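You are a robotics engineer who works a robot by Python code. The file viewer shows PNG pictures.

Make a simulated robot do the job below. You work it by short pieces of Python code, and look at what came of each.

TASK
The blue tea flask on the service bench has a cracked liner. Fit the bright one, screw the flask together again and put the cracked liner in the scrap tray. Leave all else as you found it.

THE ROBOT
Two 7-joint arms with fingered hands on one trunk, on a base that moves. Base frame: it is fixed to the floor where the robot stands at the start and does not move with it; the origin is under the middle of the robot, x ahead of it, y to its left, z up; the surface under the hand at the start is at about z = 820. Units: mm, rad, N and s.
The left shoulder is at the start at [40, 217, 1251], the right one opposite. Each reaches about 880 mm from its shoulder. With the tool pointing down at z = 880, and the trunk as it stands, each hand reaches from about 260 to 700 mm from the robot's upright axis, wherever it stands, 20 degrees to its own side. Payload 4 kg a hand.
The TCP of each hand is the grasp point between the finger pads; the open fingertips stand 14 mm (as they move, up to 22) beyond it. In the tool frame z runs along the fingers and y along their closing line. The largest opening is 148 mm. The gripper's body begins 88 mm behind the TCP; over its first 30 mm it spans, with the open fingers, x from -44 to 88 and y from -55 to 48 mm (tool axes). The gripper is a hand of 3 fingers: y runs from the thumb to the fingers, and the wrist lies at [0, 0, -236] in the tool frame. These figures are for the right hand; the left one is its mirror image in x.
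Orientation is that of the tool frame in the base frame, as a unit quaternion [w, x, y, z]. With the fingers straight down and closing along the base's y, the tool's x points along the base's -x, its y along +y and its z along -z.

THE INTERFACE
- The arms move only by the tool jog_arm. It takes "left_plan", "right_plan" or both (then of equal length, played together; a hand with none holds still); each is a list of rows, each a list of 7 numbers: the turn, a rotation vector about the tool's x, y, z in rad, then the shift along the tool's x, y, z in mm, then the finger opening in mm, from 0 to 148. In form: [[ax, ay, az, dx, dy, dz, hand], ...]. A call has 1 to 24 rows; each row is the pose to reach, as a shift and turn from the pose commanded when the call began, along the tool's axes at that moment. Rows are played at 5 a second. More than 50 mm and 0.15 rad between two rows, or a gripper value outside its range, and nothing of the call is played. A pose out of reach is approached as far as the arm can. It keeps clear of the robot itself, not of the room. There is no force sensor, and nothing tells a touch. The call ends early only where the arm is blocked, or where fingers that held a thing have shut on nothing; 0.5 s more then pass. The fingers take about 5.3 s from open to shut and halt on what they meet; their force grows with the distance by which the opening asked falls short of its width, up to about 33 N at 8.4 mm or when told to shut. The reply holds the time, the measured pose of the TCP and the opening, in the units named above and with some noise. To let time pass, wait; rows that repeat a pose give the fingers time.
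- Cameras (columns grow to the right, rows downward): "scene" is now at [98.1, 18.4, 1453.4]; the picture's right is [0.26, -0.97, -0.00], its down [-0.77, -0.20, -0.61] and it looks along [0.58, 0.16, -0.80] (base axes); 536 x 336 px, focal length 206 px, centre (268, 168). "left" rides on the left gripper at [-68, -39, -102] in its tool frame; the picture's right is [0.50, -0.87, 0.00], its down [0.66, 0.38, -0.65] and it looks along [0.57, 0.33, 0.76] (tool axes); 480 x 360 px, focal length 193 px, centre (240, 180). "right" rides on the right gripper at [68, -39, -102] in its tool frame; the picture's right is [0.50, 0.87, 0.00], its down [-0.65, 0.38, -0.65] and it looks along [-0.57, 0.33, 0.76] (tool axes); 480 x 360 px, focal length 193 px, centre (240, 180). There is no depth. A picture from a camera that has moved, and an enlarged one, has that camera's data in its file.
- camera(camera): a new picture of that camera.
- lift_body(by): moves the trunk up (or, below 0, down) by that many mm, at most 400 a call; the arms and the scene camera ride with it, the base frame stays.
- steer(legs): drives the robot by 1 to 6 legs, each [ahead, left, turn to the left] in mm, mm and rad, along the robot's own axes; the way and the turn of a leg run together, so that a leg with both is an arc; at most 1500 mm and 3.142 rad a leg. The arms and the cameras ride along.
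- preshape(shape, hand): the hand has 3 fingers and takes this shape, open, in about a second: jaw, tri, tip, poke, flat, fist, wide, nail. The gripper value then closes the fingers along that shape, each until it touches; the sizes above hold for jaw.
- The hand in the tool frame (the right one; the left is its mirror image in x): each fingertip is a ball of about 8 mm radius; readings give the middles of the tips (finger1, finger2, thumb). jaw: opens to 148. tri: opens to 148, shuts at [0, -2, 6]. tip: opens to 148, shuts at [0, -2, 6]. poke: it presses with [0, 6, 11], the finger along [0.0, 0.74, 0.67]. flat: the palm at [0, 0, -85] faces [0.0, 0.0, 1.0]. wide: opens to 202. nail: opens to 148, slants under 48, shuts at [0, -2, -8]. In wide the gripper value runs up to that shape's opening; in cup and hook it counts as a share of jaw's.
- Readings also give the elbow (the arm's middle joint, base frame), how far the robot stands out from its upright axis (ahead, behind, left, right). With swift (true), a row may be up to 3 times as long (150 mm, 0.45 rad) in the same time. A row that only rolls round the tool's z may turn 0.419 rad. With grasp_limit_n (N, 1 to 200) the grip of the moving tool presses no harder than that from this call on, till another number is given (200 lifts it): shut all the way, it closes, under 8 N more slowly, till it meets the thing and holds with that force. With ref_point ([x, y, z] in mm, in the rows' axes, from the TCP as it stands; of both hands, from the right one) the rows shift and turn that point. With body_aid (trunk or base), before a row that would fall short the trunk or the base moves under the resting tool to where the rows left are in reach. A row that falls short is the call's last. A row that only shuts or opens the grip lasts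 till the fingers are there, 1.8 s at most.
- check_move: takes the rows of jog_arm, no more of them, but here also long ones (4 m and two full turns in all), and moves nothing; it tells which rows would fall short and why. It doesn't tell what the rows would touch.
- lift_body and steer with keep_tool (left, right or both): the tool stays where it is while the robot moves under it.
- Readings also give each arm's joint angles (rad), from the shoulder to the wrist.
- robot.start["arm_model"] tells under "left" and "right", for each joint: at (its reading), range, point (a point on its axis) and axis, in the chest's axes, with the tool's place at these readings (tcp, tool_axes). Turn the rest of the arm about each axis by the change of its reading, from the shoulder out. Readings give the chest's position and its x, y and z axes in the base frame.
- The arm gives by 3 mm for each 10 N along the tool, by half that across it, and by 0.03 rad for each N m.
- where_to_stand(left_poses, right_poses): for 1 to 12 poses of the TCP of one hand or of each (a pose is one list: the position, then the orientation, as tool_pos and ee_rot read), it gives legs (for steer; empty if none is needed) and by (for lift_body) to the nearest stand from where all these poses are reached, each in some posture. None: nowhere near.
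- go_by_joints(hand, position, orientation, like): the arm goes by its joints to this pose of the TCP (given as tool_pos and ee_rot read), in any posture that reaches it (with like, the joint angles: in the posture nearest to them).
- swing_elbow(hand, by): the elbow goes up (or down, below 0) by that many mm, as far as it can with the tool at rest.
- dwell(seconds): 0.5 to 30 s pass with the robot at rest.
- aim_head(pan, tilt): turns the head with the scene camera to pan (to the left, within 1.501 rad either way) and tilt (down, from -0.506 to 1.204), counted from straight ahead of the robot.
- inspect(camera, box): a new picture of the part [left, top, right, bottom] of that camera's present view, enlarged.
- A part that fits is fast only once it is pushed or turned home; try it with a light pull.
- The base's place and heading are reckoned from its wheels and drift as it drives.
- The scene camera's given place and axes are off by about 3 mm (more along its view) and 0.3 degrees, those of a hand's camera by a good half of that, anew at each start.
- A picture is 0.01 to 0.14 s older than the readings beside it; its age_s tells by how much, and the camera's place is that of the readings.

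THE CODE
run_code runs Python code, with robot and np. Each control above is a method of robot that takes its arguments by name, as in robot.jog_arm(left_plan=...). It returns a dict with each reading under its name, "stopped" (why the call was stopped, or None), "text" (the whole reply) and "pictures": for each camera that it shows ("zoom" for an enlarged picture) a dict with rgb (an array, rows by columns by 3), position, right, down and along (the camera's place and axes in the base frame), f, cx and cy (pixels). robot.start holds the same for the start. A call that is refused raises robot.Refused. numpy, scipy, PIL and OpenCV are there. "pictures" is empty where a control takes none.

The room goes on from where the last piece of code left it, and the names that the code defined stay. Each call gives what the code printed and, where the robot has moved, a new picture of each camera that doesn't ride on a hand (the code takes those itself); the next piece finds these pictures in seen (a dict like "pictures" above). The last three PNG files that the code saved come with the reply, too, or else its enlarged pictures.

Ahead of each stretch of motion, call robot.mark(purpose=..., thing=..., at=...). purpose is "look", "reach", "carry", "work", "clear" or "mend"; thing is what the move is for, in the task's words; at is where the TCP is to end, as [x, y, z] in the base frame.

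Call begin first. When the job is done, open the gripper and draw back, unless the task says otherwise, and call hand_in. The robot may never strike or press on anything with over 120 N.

Request:
begin()

```text
The code runs in /workdir/runs/start0.
time: 0.0
left_tool_pos: [517.3, 111.6, 1217.0]
left_ee_rot: [-0.001, -0.001, 1.0, 0.0]
left_opening: 148.0
left_shape: jaw
left_fingertips: [[-71.5, 41.3, 5.6], [70.9, 41.2, 6.4], [-0.1, -81.6, 6.4]]
left_joint angles: [2.131, 0.398, -1.829, 1.454, -1.705, 1.963, -1.215]
left_elbow: [339.6, 328.7, 1428.8]
right_tool_pos: [374.7, -251.0, 1178.9]
right_ee_rot: [-0.001, 0.0, 1.0, 0.0]
right_opening: 147.7
right_shape: jaw
right_fingertips: [[71.4, 40.9, 6.1], [-71.1, 41.6, 6.2], [-0.2, -82.2, 5.5]]
right_joint angles: [-0.368, 2.52, 0.487, 2.131, -1.178, 1.288, 2.002]
right_elbow: [178.0, -419.7, 1525.6]
trunk travel left (down, up): [-421.0, 85.0]
robot x, y, heading: [-1.0, 1.4, 0.004]
stands out: [612.0, 276.0, 405.0, 496.0]
chest position: [4.7, -0.6, 1250.2]
chest axes: [[1.0, 0.0, -0.0041], [0.0, 1.0, 0.0006], [0.0041, -0.0006, 1.0]]
head pan, tilt: [0.26, 0.916]
at 0 s; pictures: scene
```

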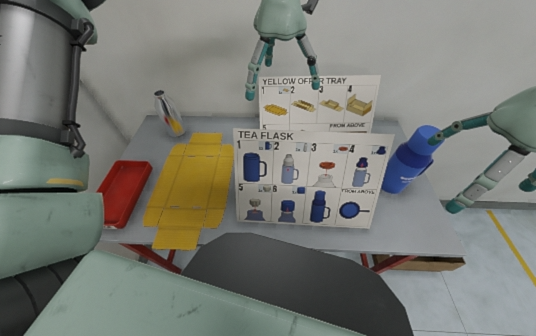

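```python
from PIL import Image
import json
print(robot.start.keys())
print(json.dumps(robot.start['arm_model'],default=str)[:3000])
def save(p,name,s=1):
    im=Image.fromarray(p['rgb'].astype('uint8'))
    if s!=1: im=im.resize((int(im.width*s),int(im.height*s)),Image.LANCZOS)
    im.save(name)
r=robot.inspect(camera='scene',box=[225,120,400,235]); p=r['pictures']['zoom'];save(p,'a.png');print({k:v for k,v in p.items() if k!='rgb'},p['rgb'].shape)
r=robot.inspect(camera='scene',box=[360,105,480,205]); save(r['pictures']['zoom'],'b.png')
r=robot.inspect(camera='scene',box=[90,80,240,240]); save(r['pictures']['zoom'],'c.png')
```

```text
dict_keys(['stopped', 'text', 'time', 'left_tool_pos', 'left_ee_rot', 'left_opening', 'left_shape', 'left_fingertips', 'left_joint angles', 'left_elbow', 'right_tool_pos', 'right_ee_rot', 'right_opening', 'right_shape', 'right_fingertips', 'right_joint angles', 'right_elbow', 'trunk travel left (down, up)', 'robot x, y, heading', 'stands out', 'chest position', 'chest axes', 'head pan, tilt', 'pictures', 'arm_model'])
{"left": {"at": [2.13105, 0.39828, -1.82998, 1.45351, -1.70519, 1.96419, -1.21492], "range": [[-1.15192, 2.96706], [-0.40143, 2.56563], [-2.56563, 2.56563], [0.03491, 2.51327], [-2.86234, 2.86234], [-2.86234, 2.86234], [-3.00197, 3.00197]], "point": [[34.9, 147.1, 0.9], [34.9, 217.3, 0.8], [120.2, 259.8, 54.8], [333.0, 332.2, 180.4], [402.8, 272.3, 198.9], [505.1, 113.7, 206.9], [505.5, 113.7, 151.9]], "axis": [[0.0, -1.0, 0.0006], [-0.5349, 0.0005, 0.8449], [-0.7788, -0.388, -0.4928], [0.4331, 0.2357, -0.87], [-0.5418, 0.8394, -0.0423], [0.297, 0.8128, 0.5013], [-0.0072, 0.0013, 1.0]], "slides": [false, false, false, false, false, false, false], "tcp": [506.8, 113.4, -28.8], "tool_axes": [[-1.0, -0.0013, -0.0072], [-0.0013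, 1.0, -0.0013], [0.0072, -0.0013, -1.0]]}, "right": {"at": [-0.36757, 2.51991, 0.48712, 2.13105, -1.17775, 1.28823, 2.00172], "range": [[-1.15192, 2.96706], [-0.40143, 2.56563], [-2.56563, 2.56563], [0.03491, 2.51327], [-2.86234, 2.86234], [-2.86234, 2.86234], [-3.00197, 3.00197]], "point": [[34.9, -145.7, 1.1], [34.9, -215.9, 1.1], [66.5, -279.6, 84.4], [168.2, -417.0, 276.9], [246.1, -369.6, 254.9], [364.8, -250.3, 169.1], [365.2, -250.3, 114.1]], "axis": [[0.0, -1.0, 0.0006], [-0.9346, 0.0002, 0.3556], [0.289, -0.582, 0.7601], [-0.2545, 0.7187, 0.6471], [0.6281, 0.6316, -0.4544], [-0.3584, 0.7869, -0.5023], [0.0071, 0.0005, -1.0]], "slides": [false, false, false, false, false, false, false], "tcp": [366.4, -250.2, -66.6], "tool_axes": [[-1.0, -0.0004, -0.0071], [-0.0004, 1.0, 0.0005], [0.0071, 0.0005, -1.0]]}}
{'position': array([  98.1,   18.4, 1453.4]), 'right': array([ 0.2577, -0.9662, -0.0016]), 'down': array([-0.7693, -0.2042, -0.6054]), 'along': array([ 0.5846,  0.1572, -0.796 ]), 'f': 603.0, 'cx': 138.0, 'cy': 140.2, 'age_s': 0.024} (336, 536, 3)
at 0 s; pictures: a.png, b.png, c.png
```

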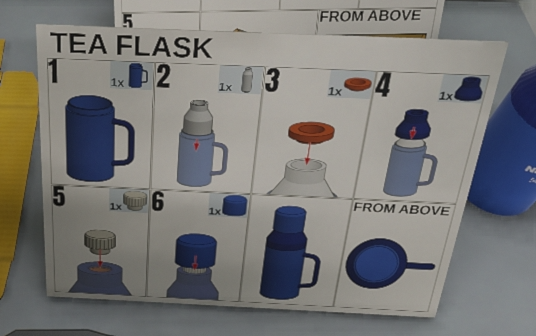

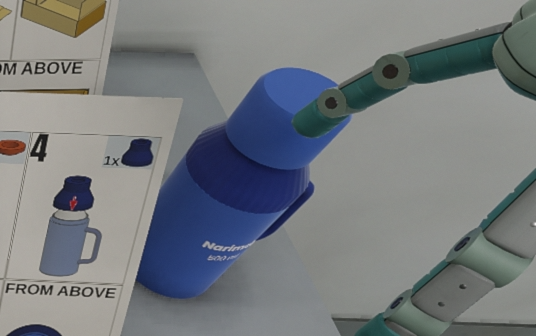

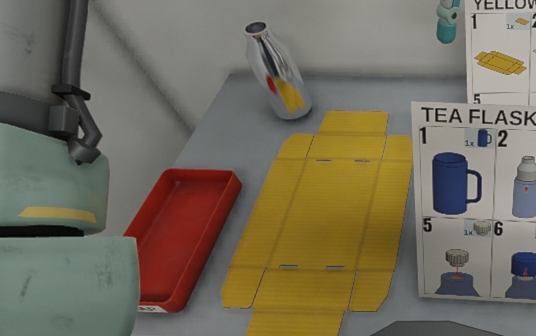

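```python
def zoom(cam,box,name,s=2):
    r=robot.inspect(camera=cam,box=box); p=r['pictures']['zoom']; save(p,name,s); return p
z=zoom('scene',[230,135,315,187],'a.png')
z=zoom('scene',[308,138,393,191],'b.png')
z=zoom('scene',[230,178,315,230],'c.png')
```

```text
at 0 s; pictures: a.png, b.png, c.png
```

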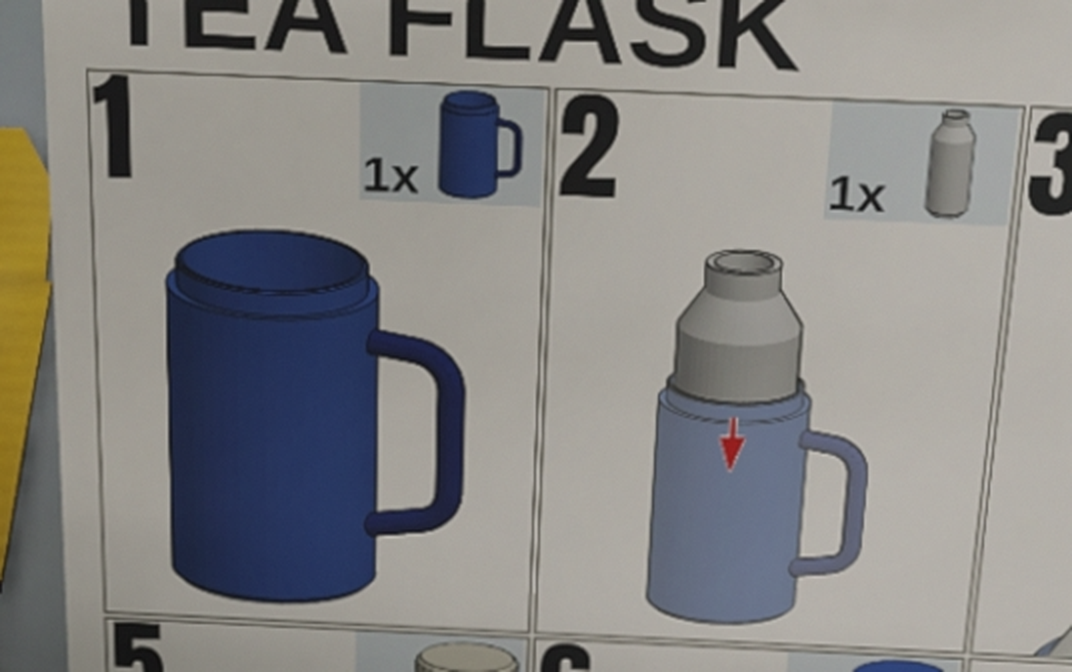

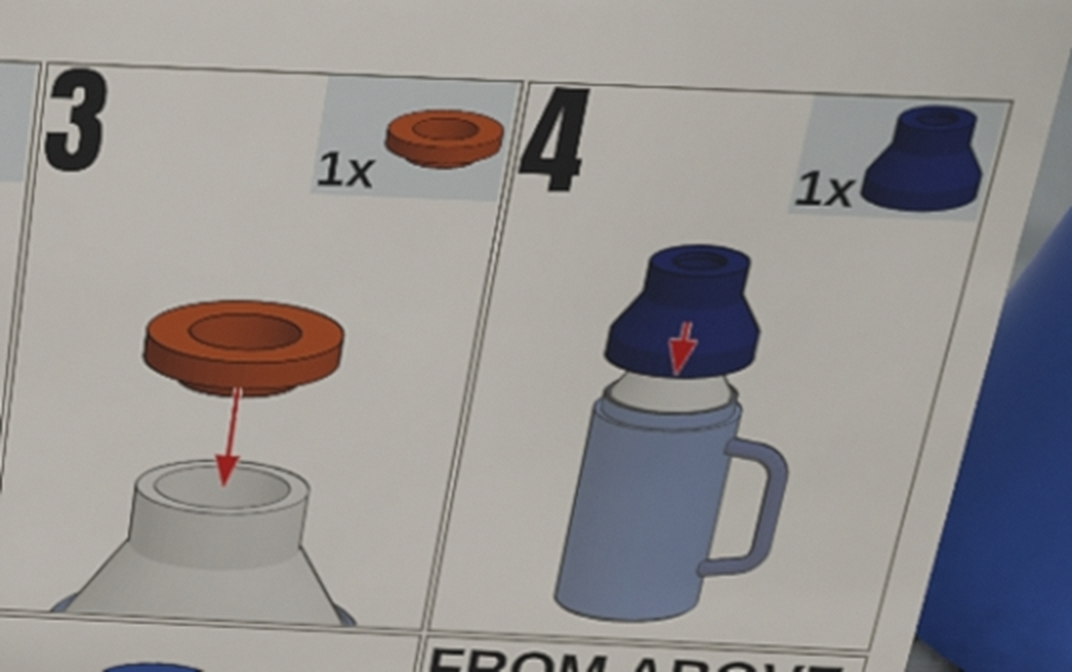

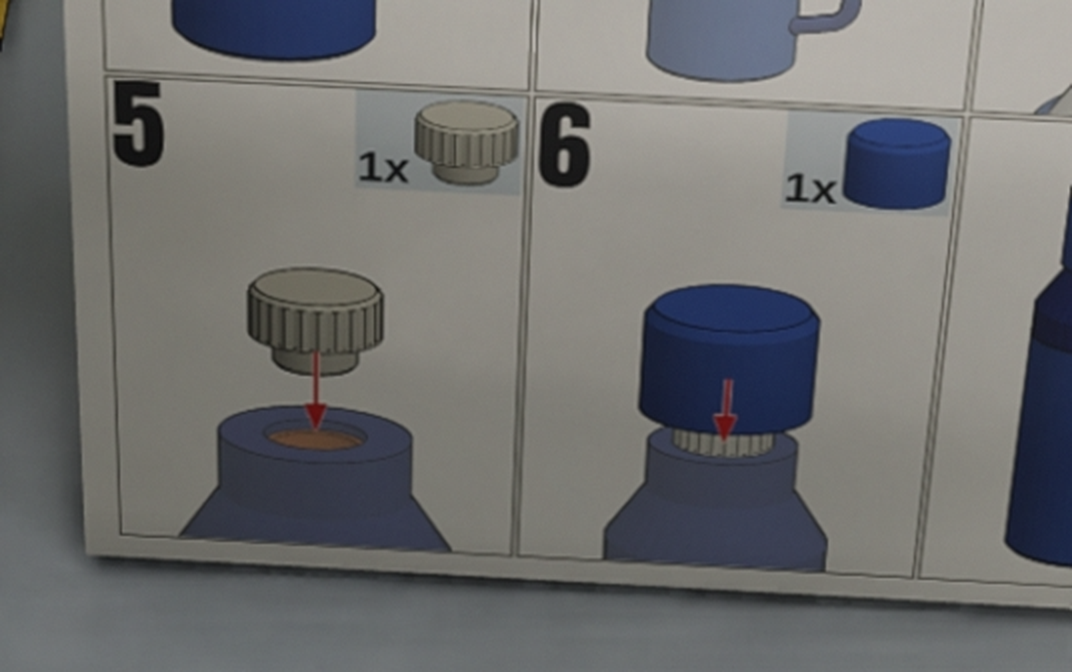

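```python
def cam(c,name=None,s=2):
    r=robot.camera(camera=c); p=r['pictures'][c]
    if name: save(p,name,s)
    return p
pl0=cam('left','a.png');pr0=cam('right','b.png');ps0=cam('scene','c.png')
for p in (pl0,pr0,ps0): print({k:v for k,v in p.items() if k!='rgb'})
```

```text
{'position': array([ 584.4,   73.6, 1318.4]), 'right': array([-0.4991, -0.8666, -0.001 ]), 'down': array([-0.6554,  0.3767,  0.6546]), 'along': array([-0.5669,  0.3273, -0.7559]), 'f': 192.8, 'cx': 240.0, 'cy': 180.0, 'age_s': 0.044}
{'position': array([ 308.8, -290.7, 1282.6]), 'right': array([-0.5013,  0.8652,  0.0026]), 'down': array([0.6562, 0.3782, 0.653 ]), 'along': array([ 0.5641,  0.3292, -0.7573]), 'f': 192.8, 'cx': 240.0, 'cy': 180.0, 'age_s': 0.046}
{'position': array([  98.1,   18.4, 1453.4]), 'right': array([ 0.2577, -0.9662, -0.0016]), 'down': array([-0.7693, -0.2042, -0.6054]), 'along': array([ 0.5846,  0.1572, -0.796 ]), 'f': 206.4, 'cx': 268.0, 'cy': 168.0, 'age_s': 0.024}
at 0 s; pictures: a.png, b.png, c.png
```

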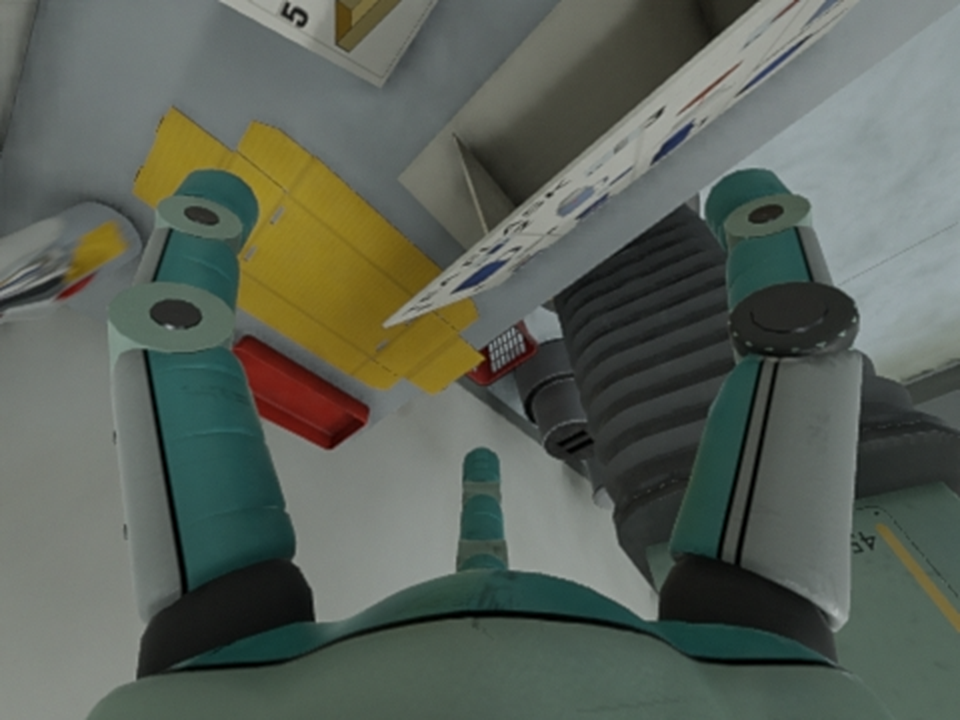

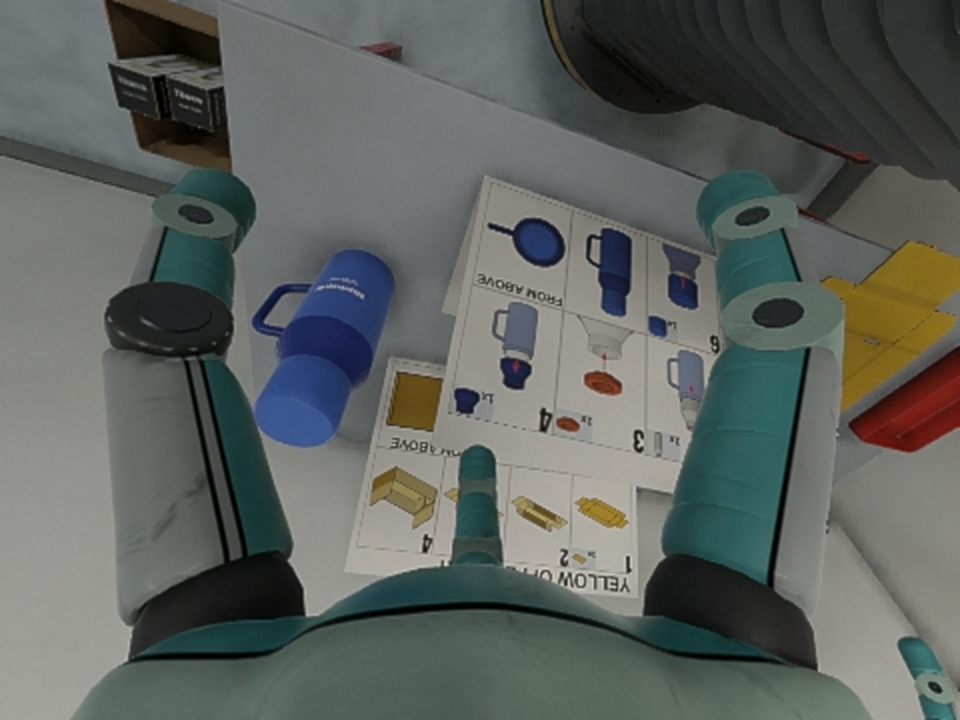

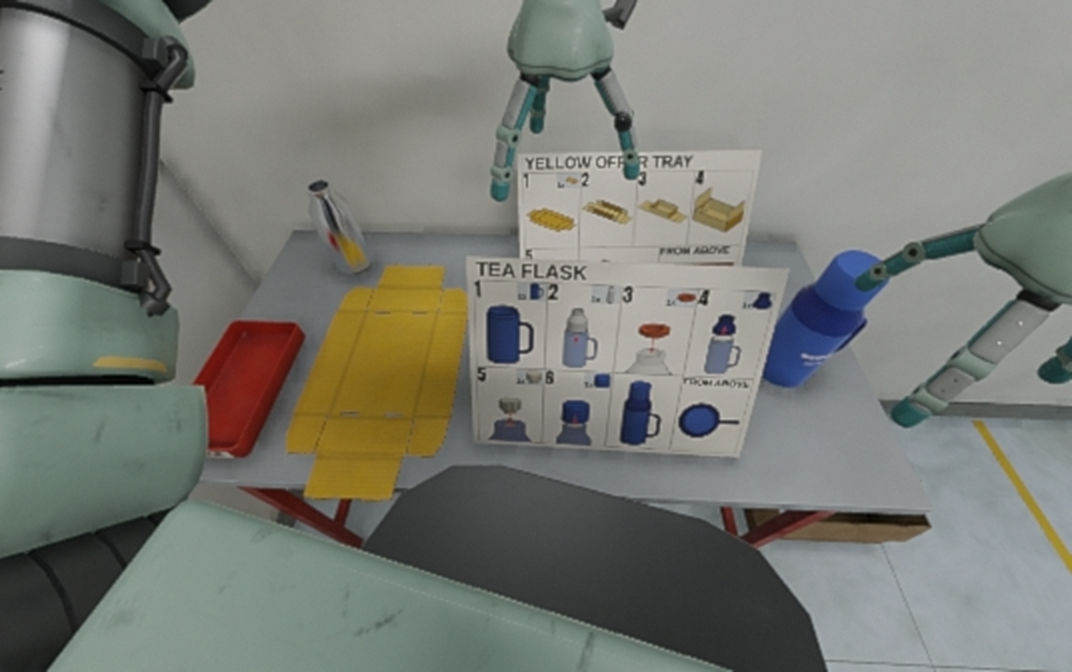

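```python
np.set_printoptions(precision=1,suppress=True)
def ray(p,u,v,s=1):
    u=(u+0.5)/s-0.5 if False else u/s; v=v/s
    d=np.array(p['along'])+np.array(p['right'])*(u-p['cx'])/p['f']+np.array(p['down'])*(v-p['cy'])/p['f']
    return np.array(p['position'],float), d/np.linalg.norm(d)
def onz(p,u,v,z,s=1):
    o,d=ray(p,u,v,s); return o+d*(z-o[2])/d[2]
def proj(p,X,s=1):
    X=np.asarray(X,float)-np.array(p['position']); z=X@np.array(p['along'])
    return np.stack([(p['cx']+p['f']*(X@np.array(p['right']))/z)*s,(p['cy']+p['f']*(X@np.array(p['down']))/z)*s],-1)
def tri(*rays):
    A=np.zeros((3,3));b=np.zeros(3)
    for o,d in rays:
        M=np.eye(3)-np.outer(d,d);A+=M;b+=M@o
    X=np.linalg.solve(A,b)
    return X,[round(float(np.linalg.norm(np.cross(X-o,d))),1) for o,d in rays]
for n,(u,v) in dict(tFR=(931,511),tBR=(795,241),tBL=(294,231),tF=(205,481),cardR=(739,457),cardL=(474,443),flask=(788,365),liner=(353,260),tray1=(232,322),tray2=(301,323),tray3=(247,457),y1=(305,497),y2=(391,499),y3=(385,266),y4=(444,266)).items():
    print(n,onz(ps0,u,v,820,2))
print('table corner',tri(ray(ps0,931,511,2),ray(pr0,219,0,2)))
print('card BR',tri(ray(ps0,739,457,2),ray(pr0,485,176,2)))
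print('card TR',tri(ray(ps0,789,269,2),ray(pr0,432,447,2)))
print('card TL',tri(ray(ps0,467,257,2),ray(pl0,384,325,2)))
print('card2 TR',tri(ray(ps0,762,150,2),ray(pr0,345,572,2)))
print('card2 TL',tri(ray(ps0,518,152,2),ray(pr0,639,613,2)))
print('cup top',tri(ray(ps0,860,270,2),ray(pr0,295,415,2)))
print('card2 BR',onz(pr0,388,357,820,2),'card2 BL',onz(pl0,380,87,820,2),'card base',onz(pl0,399,179,820,2),onz(pr0,443,313,820,2))
zs_f=zoom('scene',[370,115,460,200],'a.png')
zr_f=zoom('right',[110,115,230,230],'b.png')
zs_l=zoom('scene',[130,85,215,140],'c.png')
```

```text
tFR [ 401.6 -494.7  820. ]
tBR [ 987.3 -368.8  820. ]
tBL [719.8 784.7 820. ]
tF [165.8 559.3 820. ]
cardR [ 414.  -227.2  820. ]
cardL [328.5 184.2 820. ]
flask [ 617.1 -318.8  820. ]
liner [665.  595.6 820. ]
tray1 [442.4 734.7 820. ]
tray2 [475.3 600.9 820. ]
tray3 [214.5 522.5 820. ]
y1 [184.3 398.1 820. ]
y2 [214.6 273.1 820. ]
y3 [665.7 516.9 820. ]
y4 [699.2 390.6 820. ]
table corner (array([ 408.2, -502.8,  808.7]), [1.6, 1.6])
card BR (array([ 411.3, -223.5,  828.4]), [1.5, 1.5])
card TR (array([ 554.9, -192.9, 1087.1]), [1.3, 1.3])
card TL (array([ 474.6,  216.5, 1083.5]), [3.1, 3.1])
card2 TR (array([ 845.3, -176.5, 1088.1]), [0.1, 0.1])
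card2 TL (array([ 731.7,  216.7, 1098.5]), [7.8, 7.8])
cup top (array([ 610. , -301.4, 1059.4]), [0.1, 0.1])
card2 BR [ 720.2 -218.   820. ] card2 BL [595.3 190.3 820. ] card base [512.  229.5 820. ] [ 602.9 -180.1  820. ]
at 0 s; pictures: a.png, b.png, c.png
```

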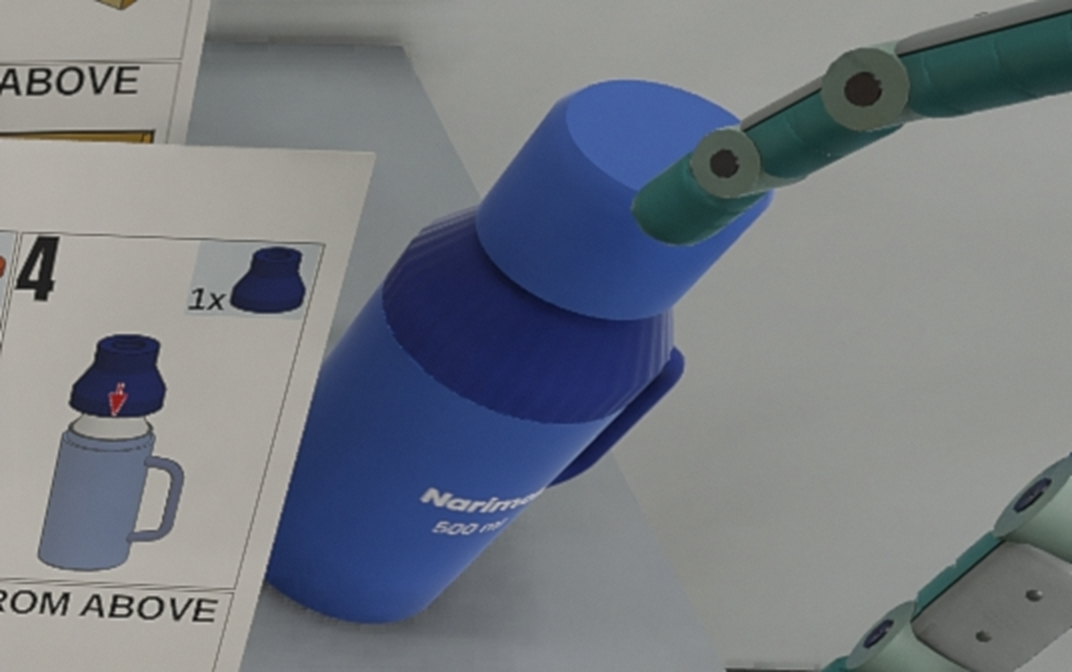

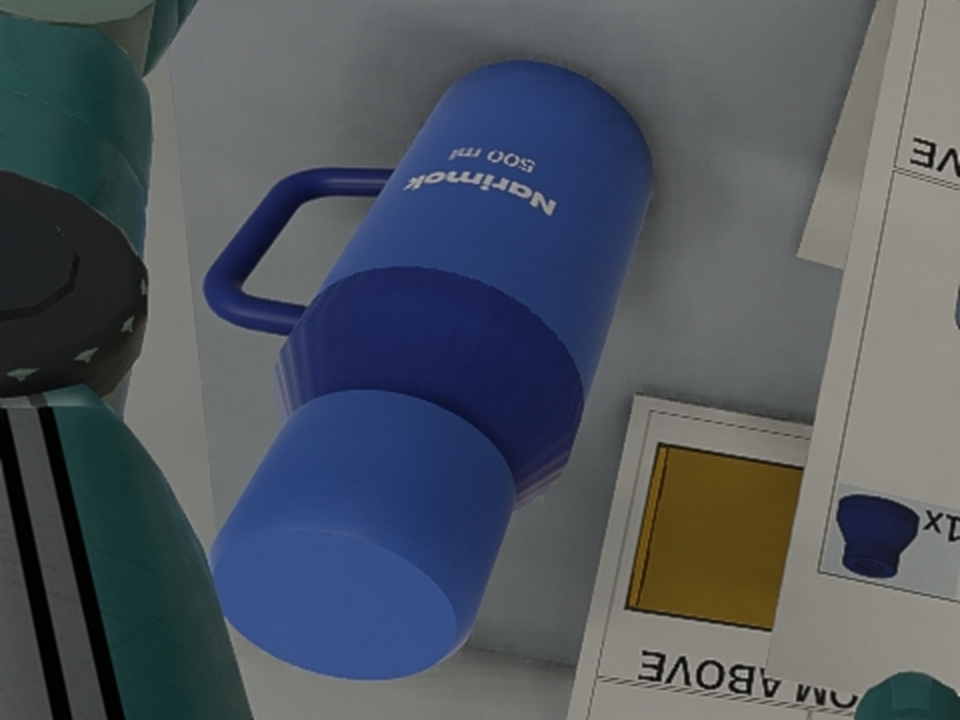

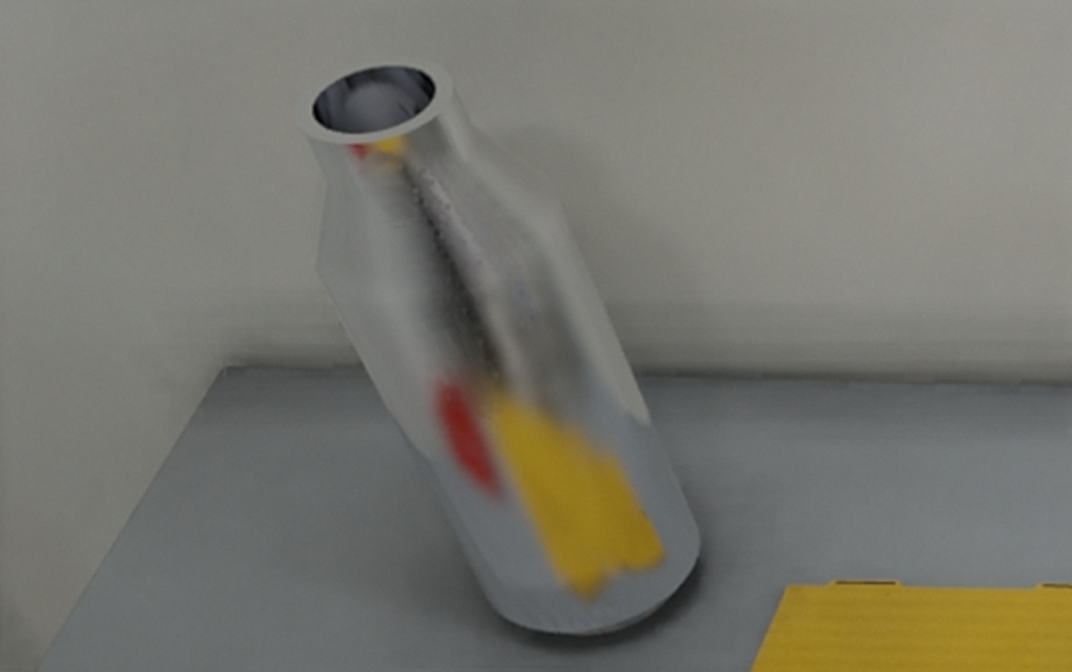

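```python
from scipy.optimize import least_squares
from scipy.spatial.transform import Rotation as Rot
from PIL import ImageDraw
import cv2
def circ(c,r,z,n=120):
    a=np.linspace(0,2*np.pi,n); return np.stack([c[0]+r*np.cos(a),c[1]+r*np.sin(a),np.full(n,z)],1)
def fitcirc(obs,x0,fixz=None,fixr=None,fixc=None):
    # obs: list of (pic,scale,[(u,v)..])
    def full(x):
        x=np.array(x,float)
        if fixz is not None: x[2]=fixz
        if fixr is not None: x[3]=fixr
        if fixc is not None: x[:2]=fixc
        return x
    def res(x):
        x=full(x); out=[]
        for p,s,pts in obs:
            for u,v in pts:
                X=onz(p,u,v,x[2],s); out.append(np.hypot(X[0]-x[0],X[1]-x[1])-x[3])
        return out
    r=least_squares(res,x0); return full(r.x),round(float(np.sqrt(np.mean(r.fun**2))),2)
def overlay(p,curves,name,s=2):
    im=Image.fromarray(p['rgb'].astype('uint8')); im=im.resize((im.width*s,im.height*s),Image.LANCZOS); d=ImageDraw.Draw(im)
    for C in curves:
        for q in proj(p,C,s): d.point((q[0],q[1]),fill=(255,255,0)); d.point((q[0]+1,q[1]),fill=(255,0,0))
    im.save(name)
top=fitcirc([(zs_f,2,[(566,118),(580,90),(630,80),(690,92),(735,118),(585,162),(625,187)]),(zr_f,2,[(213,570),(240,540),(300,529),(380,545),(440,588),(456,628),(430,666),(370,680),(290,662),(235,625)])],[610,-301,1059,36]);print('cup top',top)
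cb=fitcirc([(zs_f,2,[(476,222),(490,260),(540,298),(600,318),(650,317)]),(zr_f,2,[(305,404),(370,390),(440,405),(490,440),(514,490)])],[610,-301,1010,36]);print('cup bottom',cb)
sb=fitcirc([(zs_f,2,[(383,300),(400,345),(450,388),(520,417),(580,423),(612,416)]),(zr_f,2,[(325,287),(400,266),(480,280),(545,325),(580,385)])],[610,-301,960,46]);print('shoulder bottom',sb)
bb=fitcirc([(zs_f,2,[(270,585),(310,610),(360,623),(405,618)]),(zr_f,2,[(470,73),(520,60),(580,73),(630,112),(652,165)])],[610,-301,820,46]);print('body bottom',bb)
print('handle top',tri(ray(zs_f,672,362,2),ray(zr_f,222,292,2)))
print(onz(zr_f,222,292,945,2),onz(zr_f,300,185,850,2))
```

```text
cup top (array([ 608.6, -298.6, 1068.9,   31.4]), 1.12)
cup bottom (array([ 607.7, -298.8, 1016.7,   33.7]), 1.1)
shoulder bottom (array([ 608.5, -299.9,  971.3,   45.9]), 1.13)
body bottom (array([ 607.7, -299.2,  823.8,   44.6]), 1.04)
handle top (array([ 628.8, -374.1,  949.6]), [0.5, 0.5])
[ 633.9 -375.3  945. ] [ 653.5 -381.   850. ]
at 0 s; pictures: none, as the robot has not moved
```

```python
BR=np.array([411.3,-223.5,828.4]);TR=np.array([554.9,-192.9,1087.1]);TL=np.array([466,216.5,1087.1])
ex=(TR-TL);ex/=np.linalg.norm(ex);ey=BR-TR;ey-=ex*(ey@ex);ey/=np.linalg.norm(ey)
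def rect(x0,y0,x1,y1,k=5):
    xs=np.arange(x0,x1,1/k);ys=np.arange(y0,y1,1/k)
    P=TL+xs[None,:,None]*ex+ys[:,None,None]*ey
    q=proj(ps0,P.reshape(-1,3));lo=q.min(0)-1;hi=q.max(0)+1
    p=robot.inspect(camera='scene',box=[int(lo[0]),int(lo[1]),int(hi[0])+1,int(hi[1])+1])['pictures']['zoom']
    m=proj(p,P).astype('float32')
    return cv2.remap(p['rgb'].astype('uint8'),m[...,0],m[...,1],cv2.INTER_CUBIC)
ims=[rect(5+i*103,40,112+i*103,165) for i in range(4)]+[rect(5+i*103,165,112+i*103,290) for i in range(4)]
Image.fromarray(np.vstack([np.hstack(ims[0:2]),np.hstack(ims[2:4])])).save('a.png')
Image.fromarray(np.vstack([np.hstack(ims[4:6]),np.hstack(ims[6:8])])).save('b.png')
zl_l=zoom('left',[0,85,100,175],'c.png')
```

```text
at 0 s; pictures: a.png, b.png, c.png
```

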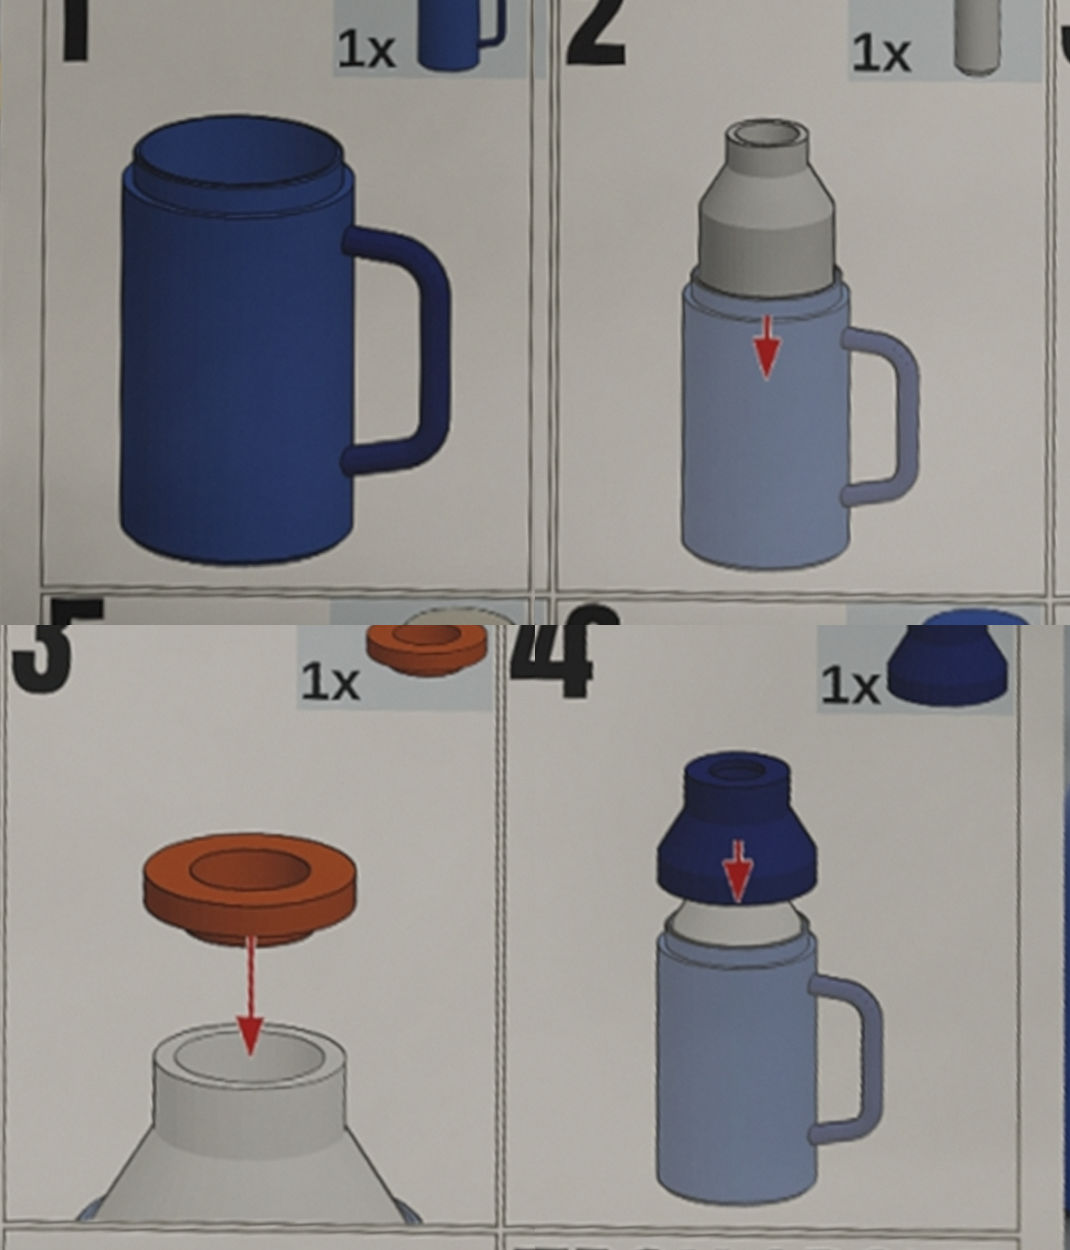

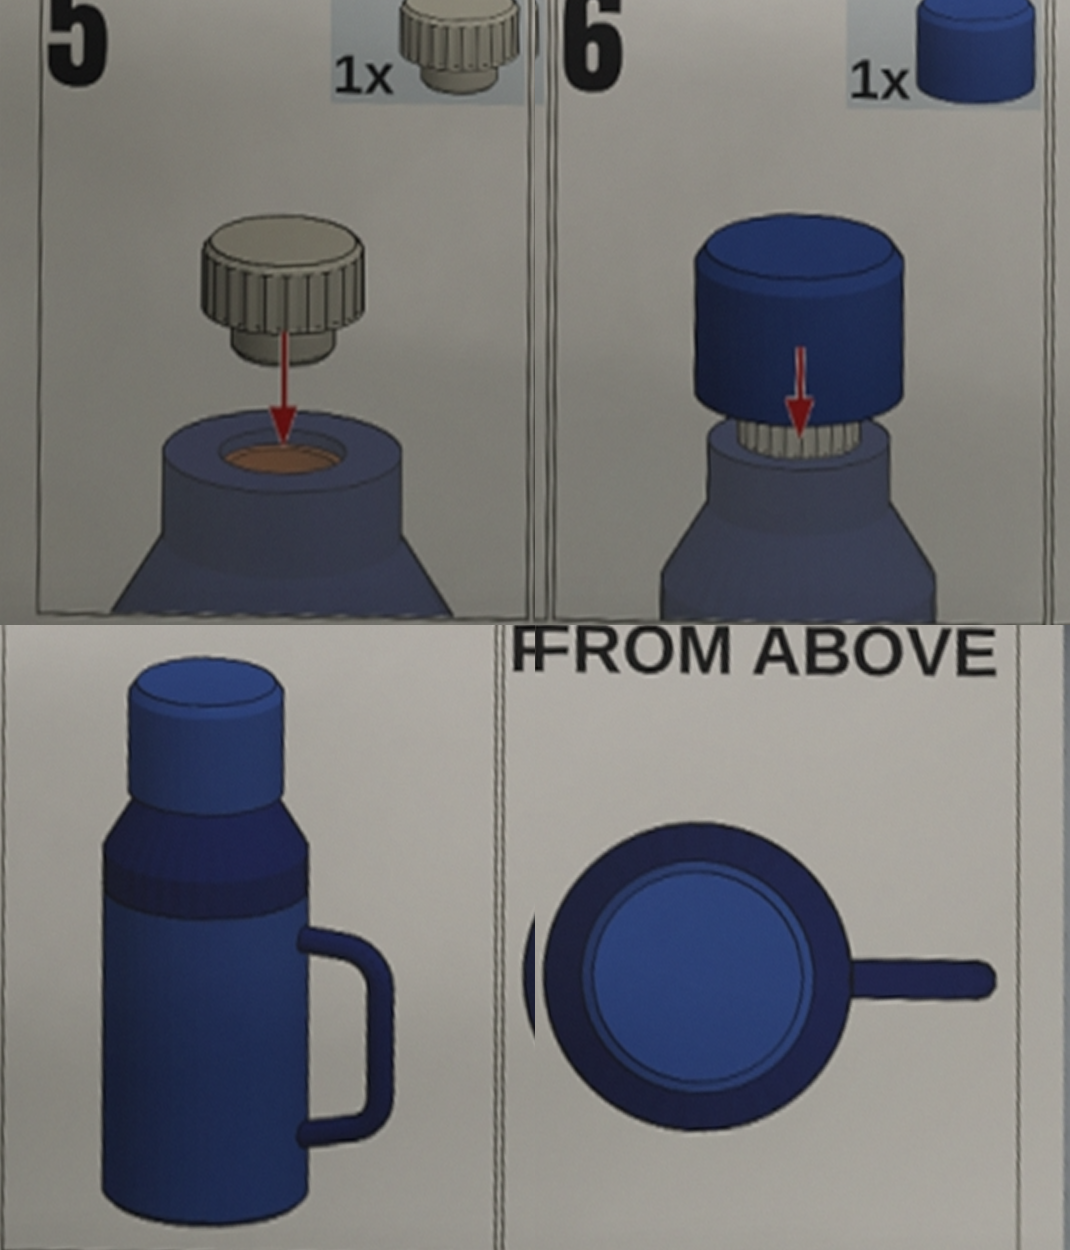

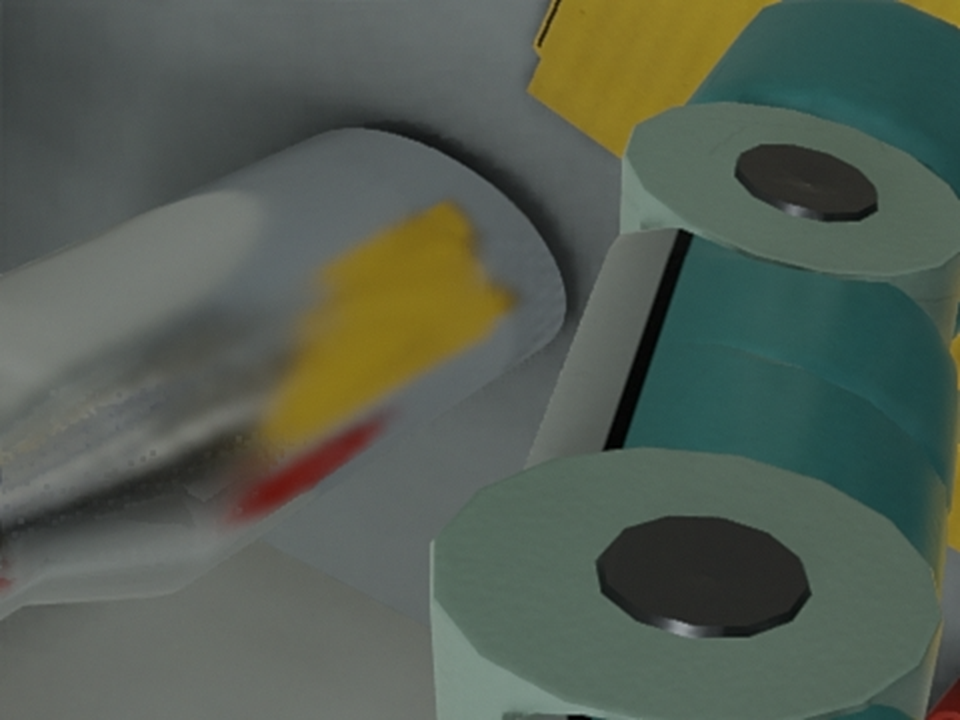

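```python
lb=fitcirc([(zs_l,2,[(492,605),(520,625),(570,633),(630,620),(680,585),(699,545)]),(zl_l,2,[(335,131),(380,131),(450,155),(510,200),(555,260),(565,315)])],[665,595,830,37]);print('liner bottom edge',lb)
for r_ in (17.5,):
    print('bore',fitcirc([(zs_l,2,[(313,110),(330,83),(385,66),(425,72),(436,90),(415,118),(360,133),(325,127)])],[665,595,1010,17.5],fixc=lb[0][:2]))
zt=zoom('scene',[85,150,165,240],'a.png')
print(seen.keys() if 'seen' in globals() else None)
AM=robot.start['arm_model']
def fk(side,q,allp=False):
    m=AM[side];R=np.eye(3);t=np.zeros(3);pts=[]
    for i in range(7):
        a=np.array(m['axis'][i]);a/=np.linalg.norm(a);p=np.array(m['point'][i])
        pts.append(R@p+t)
        Ri=Rot.from_rotvec(a*(q[i]-m['at'][i])).as_matrix()
        t=R@(p-Ri@p)+t;R=R@Ri
    P=R@np.array(m['tcp'])+t;RR=R@np.array(m['tool_axes']).T
    return (P,RR,np.array(pts)) if allp else (P,RR)
print(fk('right',robot.start['right_joint angles']))
zb=zoom('scene',[340,230,480,320],'b.png')
zb2=zoom('right',[160,0,480,140],'c.png')
print(onz(ps0,905,542,0,2),onz(ps0,931,527,200,2),onz(ps0,750,540,0,2))
print(tri(ray(ps0,931,527,2),ray(pr0,140,145,2)))
```

```text
liner bottom edge (array([649.3, 583.1, 831.9,  35.1]), 4.2)
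bore (array([ 649.3,  583.1, 1016.2,   17.9]), 2.28)
dict_keys(['scene'])
(array([ 366.5, -250.2,  -66.8]), array([[-1., -0.,  0.],
       [-0.,  1.,  0.],
       [-0.,  0., -1.]]))
[  667.9 -1050.1     0. ] [ 650.8 -984.   200. ] [ 546.3 -571.2    0. ]
(array([ 332.7, -338.8, 1095.1]), [80.1, 80.1])
at 0 s; pictures: a.png, b.png, c.png
```

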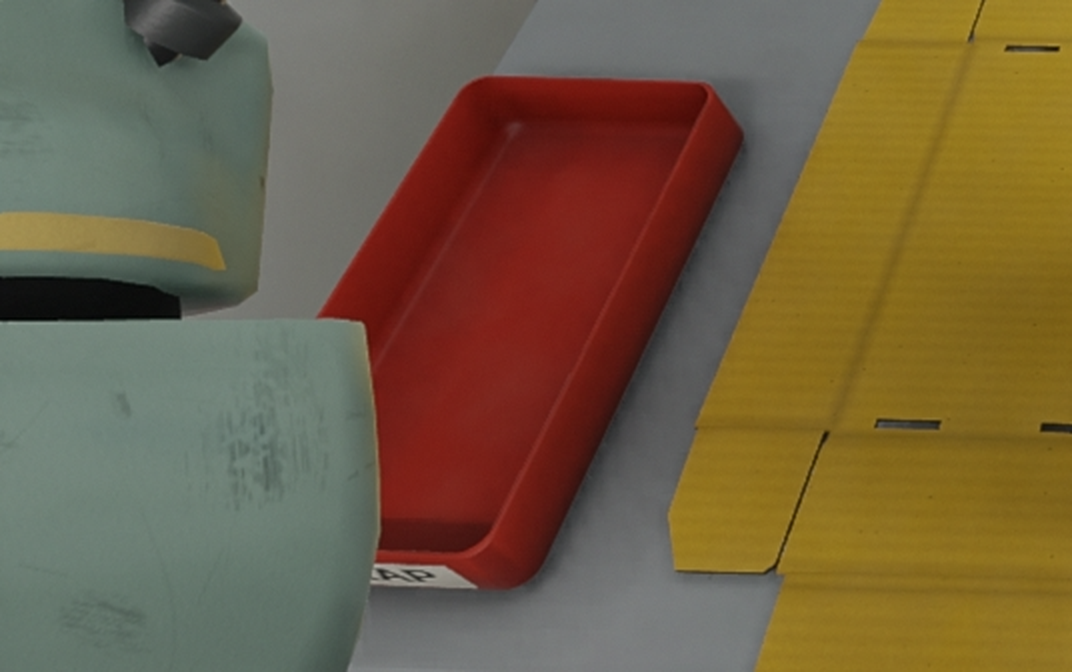

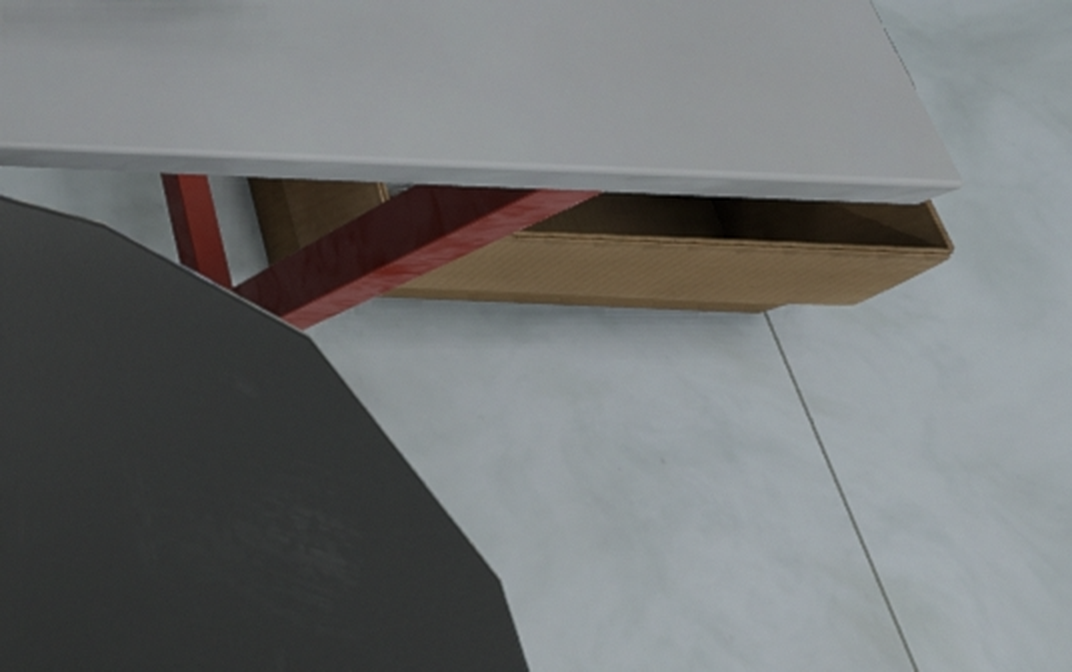

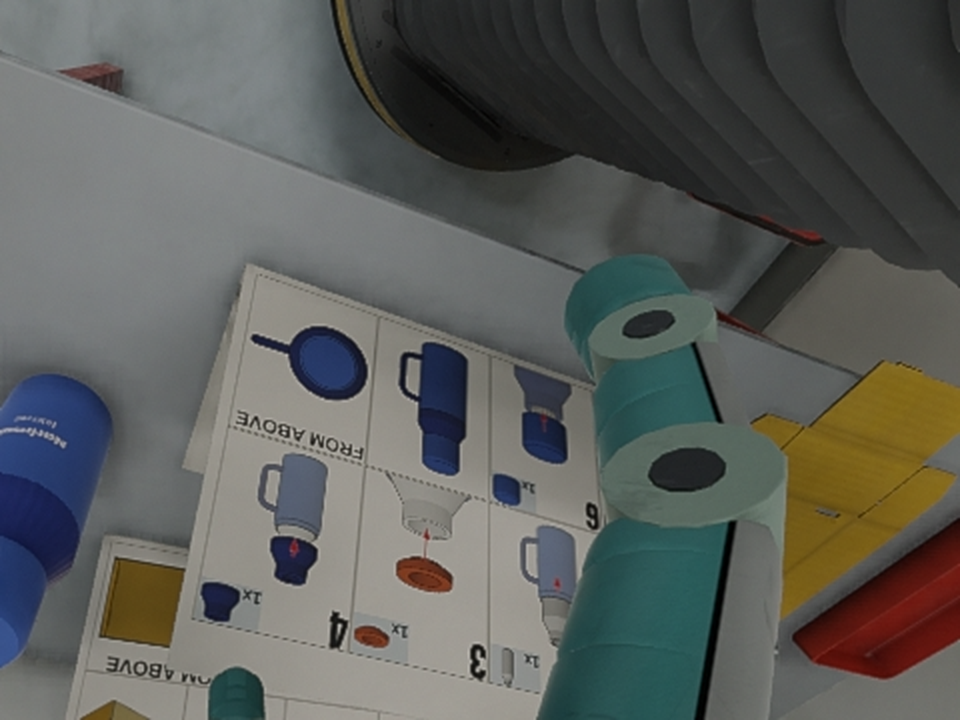

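```python
TH=np.radians(12.6);nv=np.array([np.cos(TH),np.sin(TH),0]);tv=np.array([-np.sin(TH),np.cos(TH),0]);Z=np.array([0,0,1.])
def nt(X): X=np.asarray(X,float);return np.array([X@nv,X@tv,X[2]])
def xy(n,t,z): return n*nv+t*tv+z*Z
print('leg foot',nt(onz(zb2,123,70,0,2)),nt(onz(zb2,108,63,0,2)),nt(onz(zb2,122,93,0,2)))
print('skirting left',nt(onz(zb2,790,242,0,2)),nt(onz(zb2,730,310,0,2)),nt(onz(pl0,520,412,0,2)))
print('skirting back',nt(onz(ps0,1000,420,0,2)),nt(onz(pr0,0,137,0,2)))
print('box',nt(onz(zb,855,303,0,2)),nt(onz(zb,765,312,0,2)),nt(onz(zb,385,297,0,2)),nt(onz(zb,262,250,0,2)))
for z in (0,150,250,330):
    print(z,[np.round(np.hypot(*onz(zb2,u,v,z,2)[:2])) for u,v in [(332,2),(345,60),(400,140),(500,170),(570,157)]])
print([onz(zb2,u,v,250,2) for u,v in [(332,2),(345,60),(400,140),(500,170),(570,157)]])
for u,v in [(744,140),(525,586)]: print('tray base',nt(onz(zt,u,v,822,2)))
for z in (845,850,855):
  print([nt(onz(zt,u,v,z,2)) for u,v in [(712,82),(472,77),(480,556)]])
for u,v in [(0,52),(300,165),(560,262)]: print(nt(onz(zb2,u,v,822,2)))
for u,v in [(0,147),(955,182),(870,0)]: print(nt(onz(zb,u,v,822,2)))
for u,v in [(219,5),(232,165),(254,400)]: print(nt(onz(pr0,u,v,822,2)))
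z1=zoom('left',[200,130,340,270],'a.png')
z2=zoom('scene',[230,0,340,110],'b.png')
z3=zoom('scene',[420,80,536,220],'c.png')
```

```text
leg foot [ 333.2 -528.6    0. ] [ 331.7 -554.6    0. ] [ 364.9 -524.8    0. ]
skirting left [195.8 811.    0. ] [339.4 807.1   0. ] [-651.9  804.2    0. ]
skirting back [  871. -1745.     0.] [  889.6 -1612.8     0. ]
box [  425.2 -1173.2     0. ] [  414.9 -1092.8     0. ] [ 413.6 -771.8    0. ] [ 447.4 -676.1    0. ]
0 [np.float64(264.0), np.float64(267.0), np.float64(281.0), np.float64(318.0), np.float64(356.0)]
150 [np.float64(282.0), np.float64(284.0), np.float64(282.0), np.float64(286.0), np.float64(301.0)]
250 [np.float64(295.0), np.float64(295.0), np.float64(286.0), np.float64(270.0), np.float64(269.0)]
330 [np.float64(305.0), np.float64(304.0), np.float64(291.0), np.float64(261.0), np.float64(249.0)]
[array([ 213.4, -203.6,  250. ]), array([ 252. , -153.6,  250. ]), array([284.5, -28.3, 250. ]), array([237.5, 128.2, 250. ]), array([172.9, 206.7, 250. ])]
tray base [558.4 458.4 822. ]
tray base [322.6 461.6 822. ]
[array([577.6, 472. , 845. ]), array([576., 596., 845.]), array([326.2, 469.1, 845. ])]
[array([573.7, 468. , 850. ]), array([572.1, 591.1, 850. ]), array([324.4, 465.2, 850. ])]
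[array([569.7, 464.1, 855. ]), array([568.2, 586.1, 855. ]), array([322.5, 461.3, 855. ])]
[ 286.2 -487.6  822. ]
[ 285.7 -292.3  822. ]
[284.7 -85.3 822. ]
[ 284.9 -202.4  822. ]
[ 286.6 -572.   822. ]
[ 359.4 -575.7  822. ]
[ 292.2 -573.   822. ]
[ 428.3 -574.9  822. ]
[ 820.1 -575.9  822. ]
at 0 s; pictures: a.png, b.png, c.png
```

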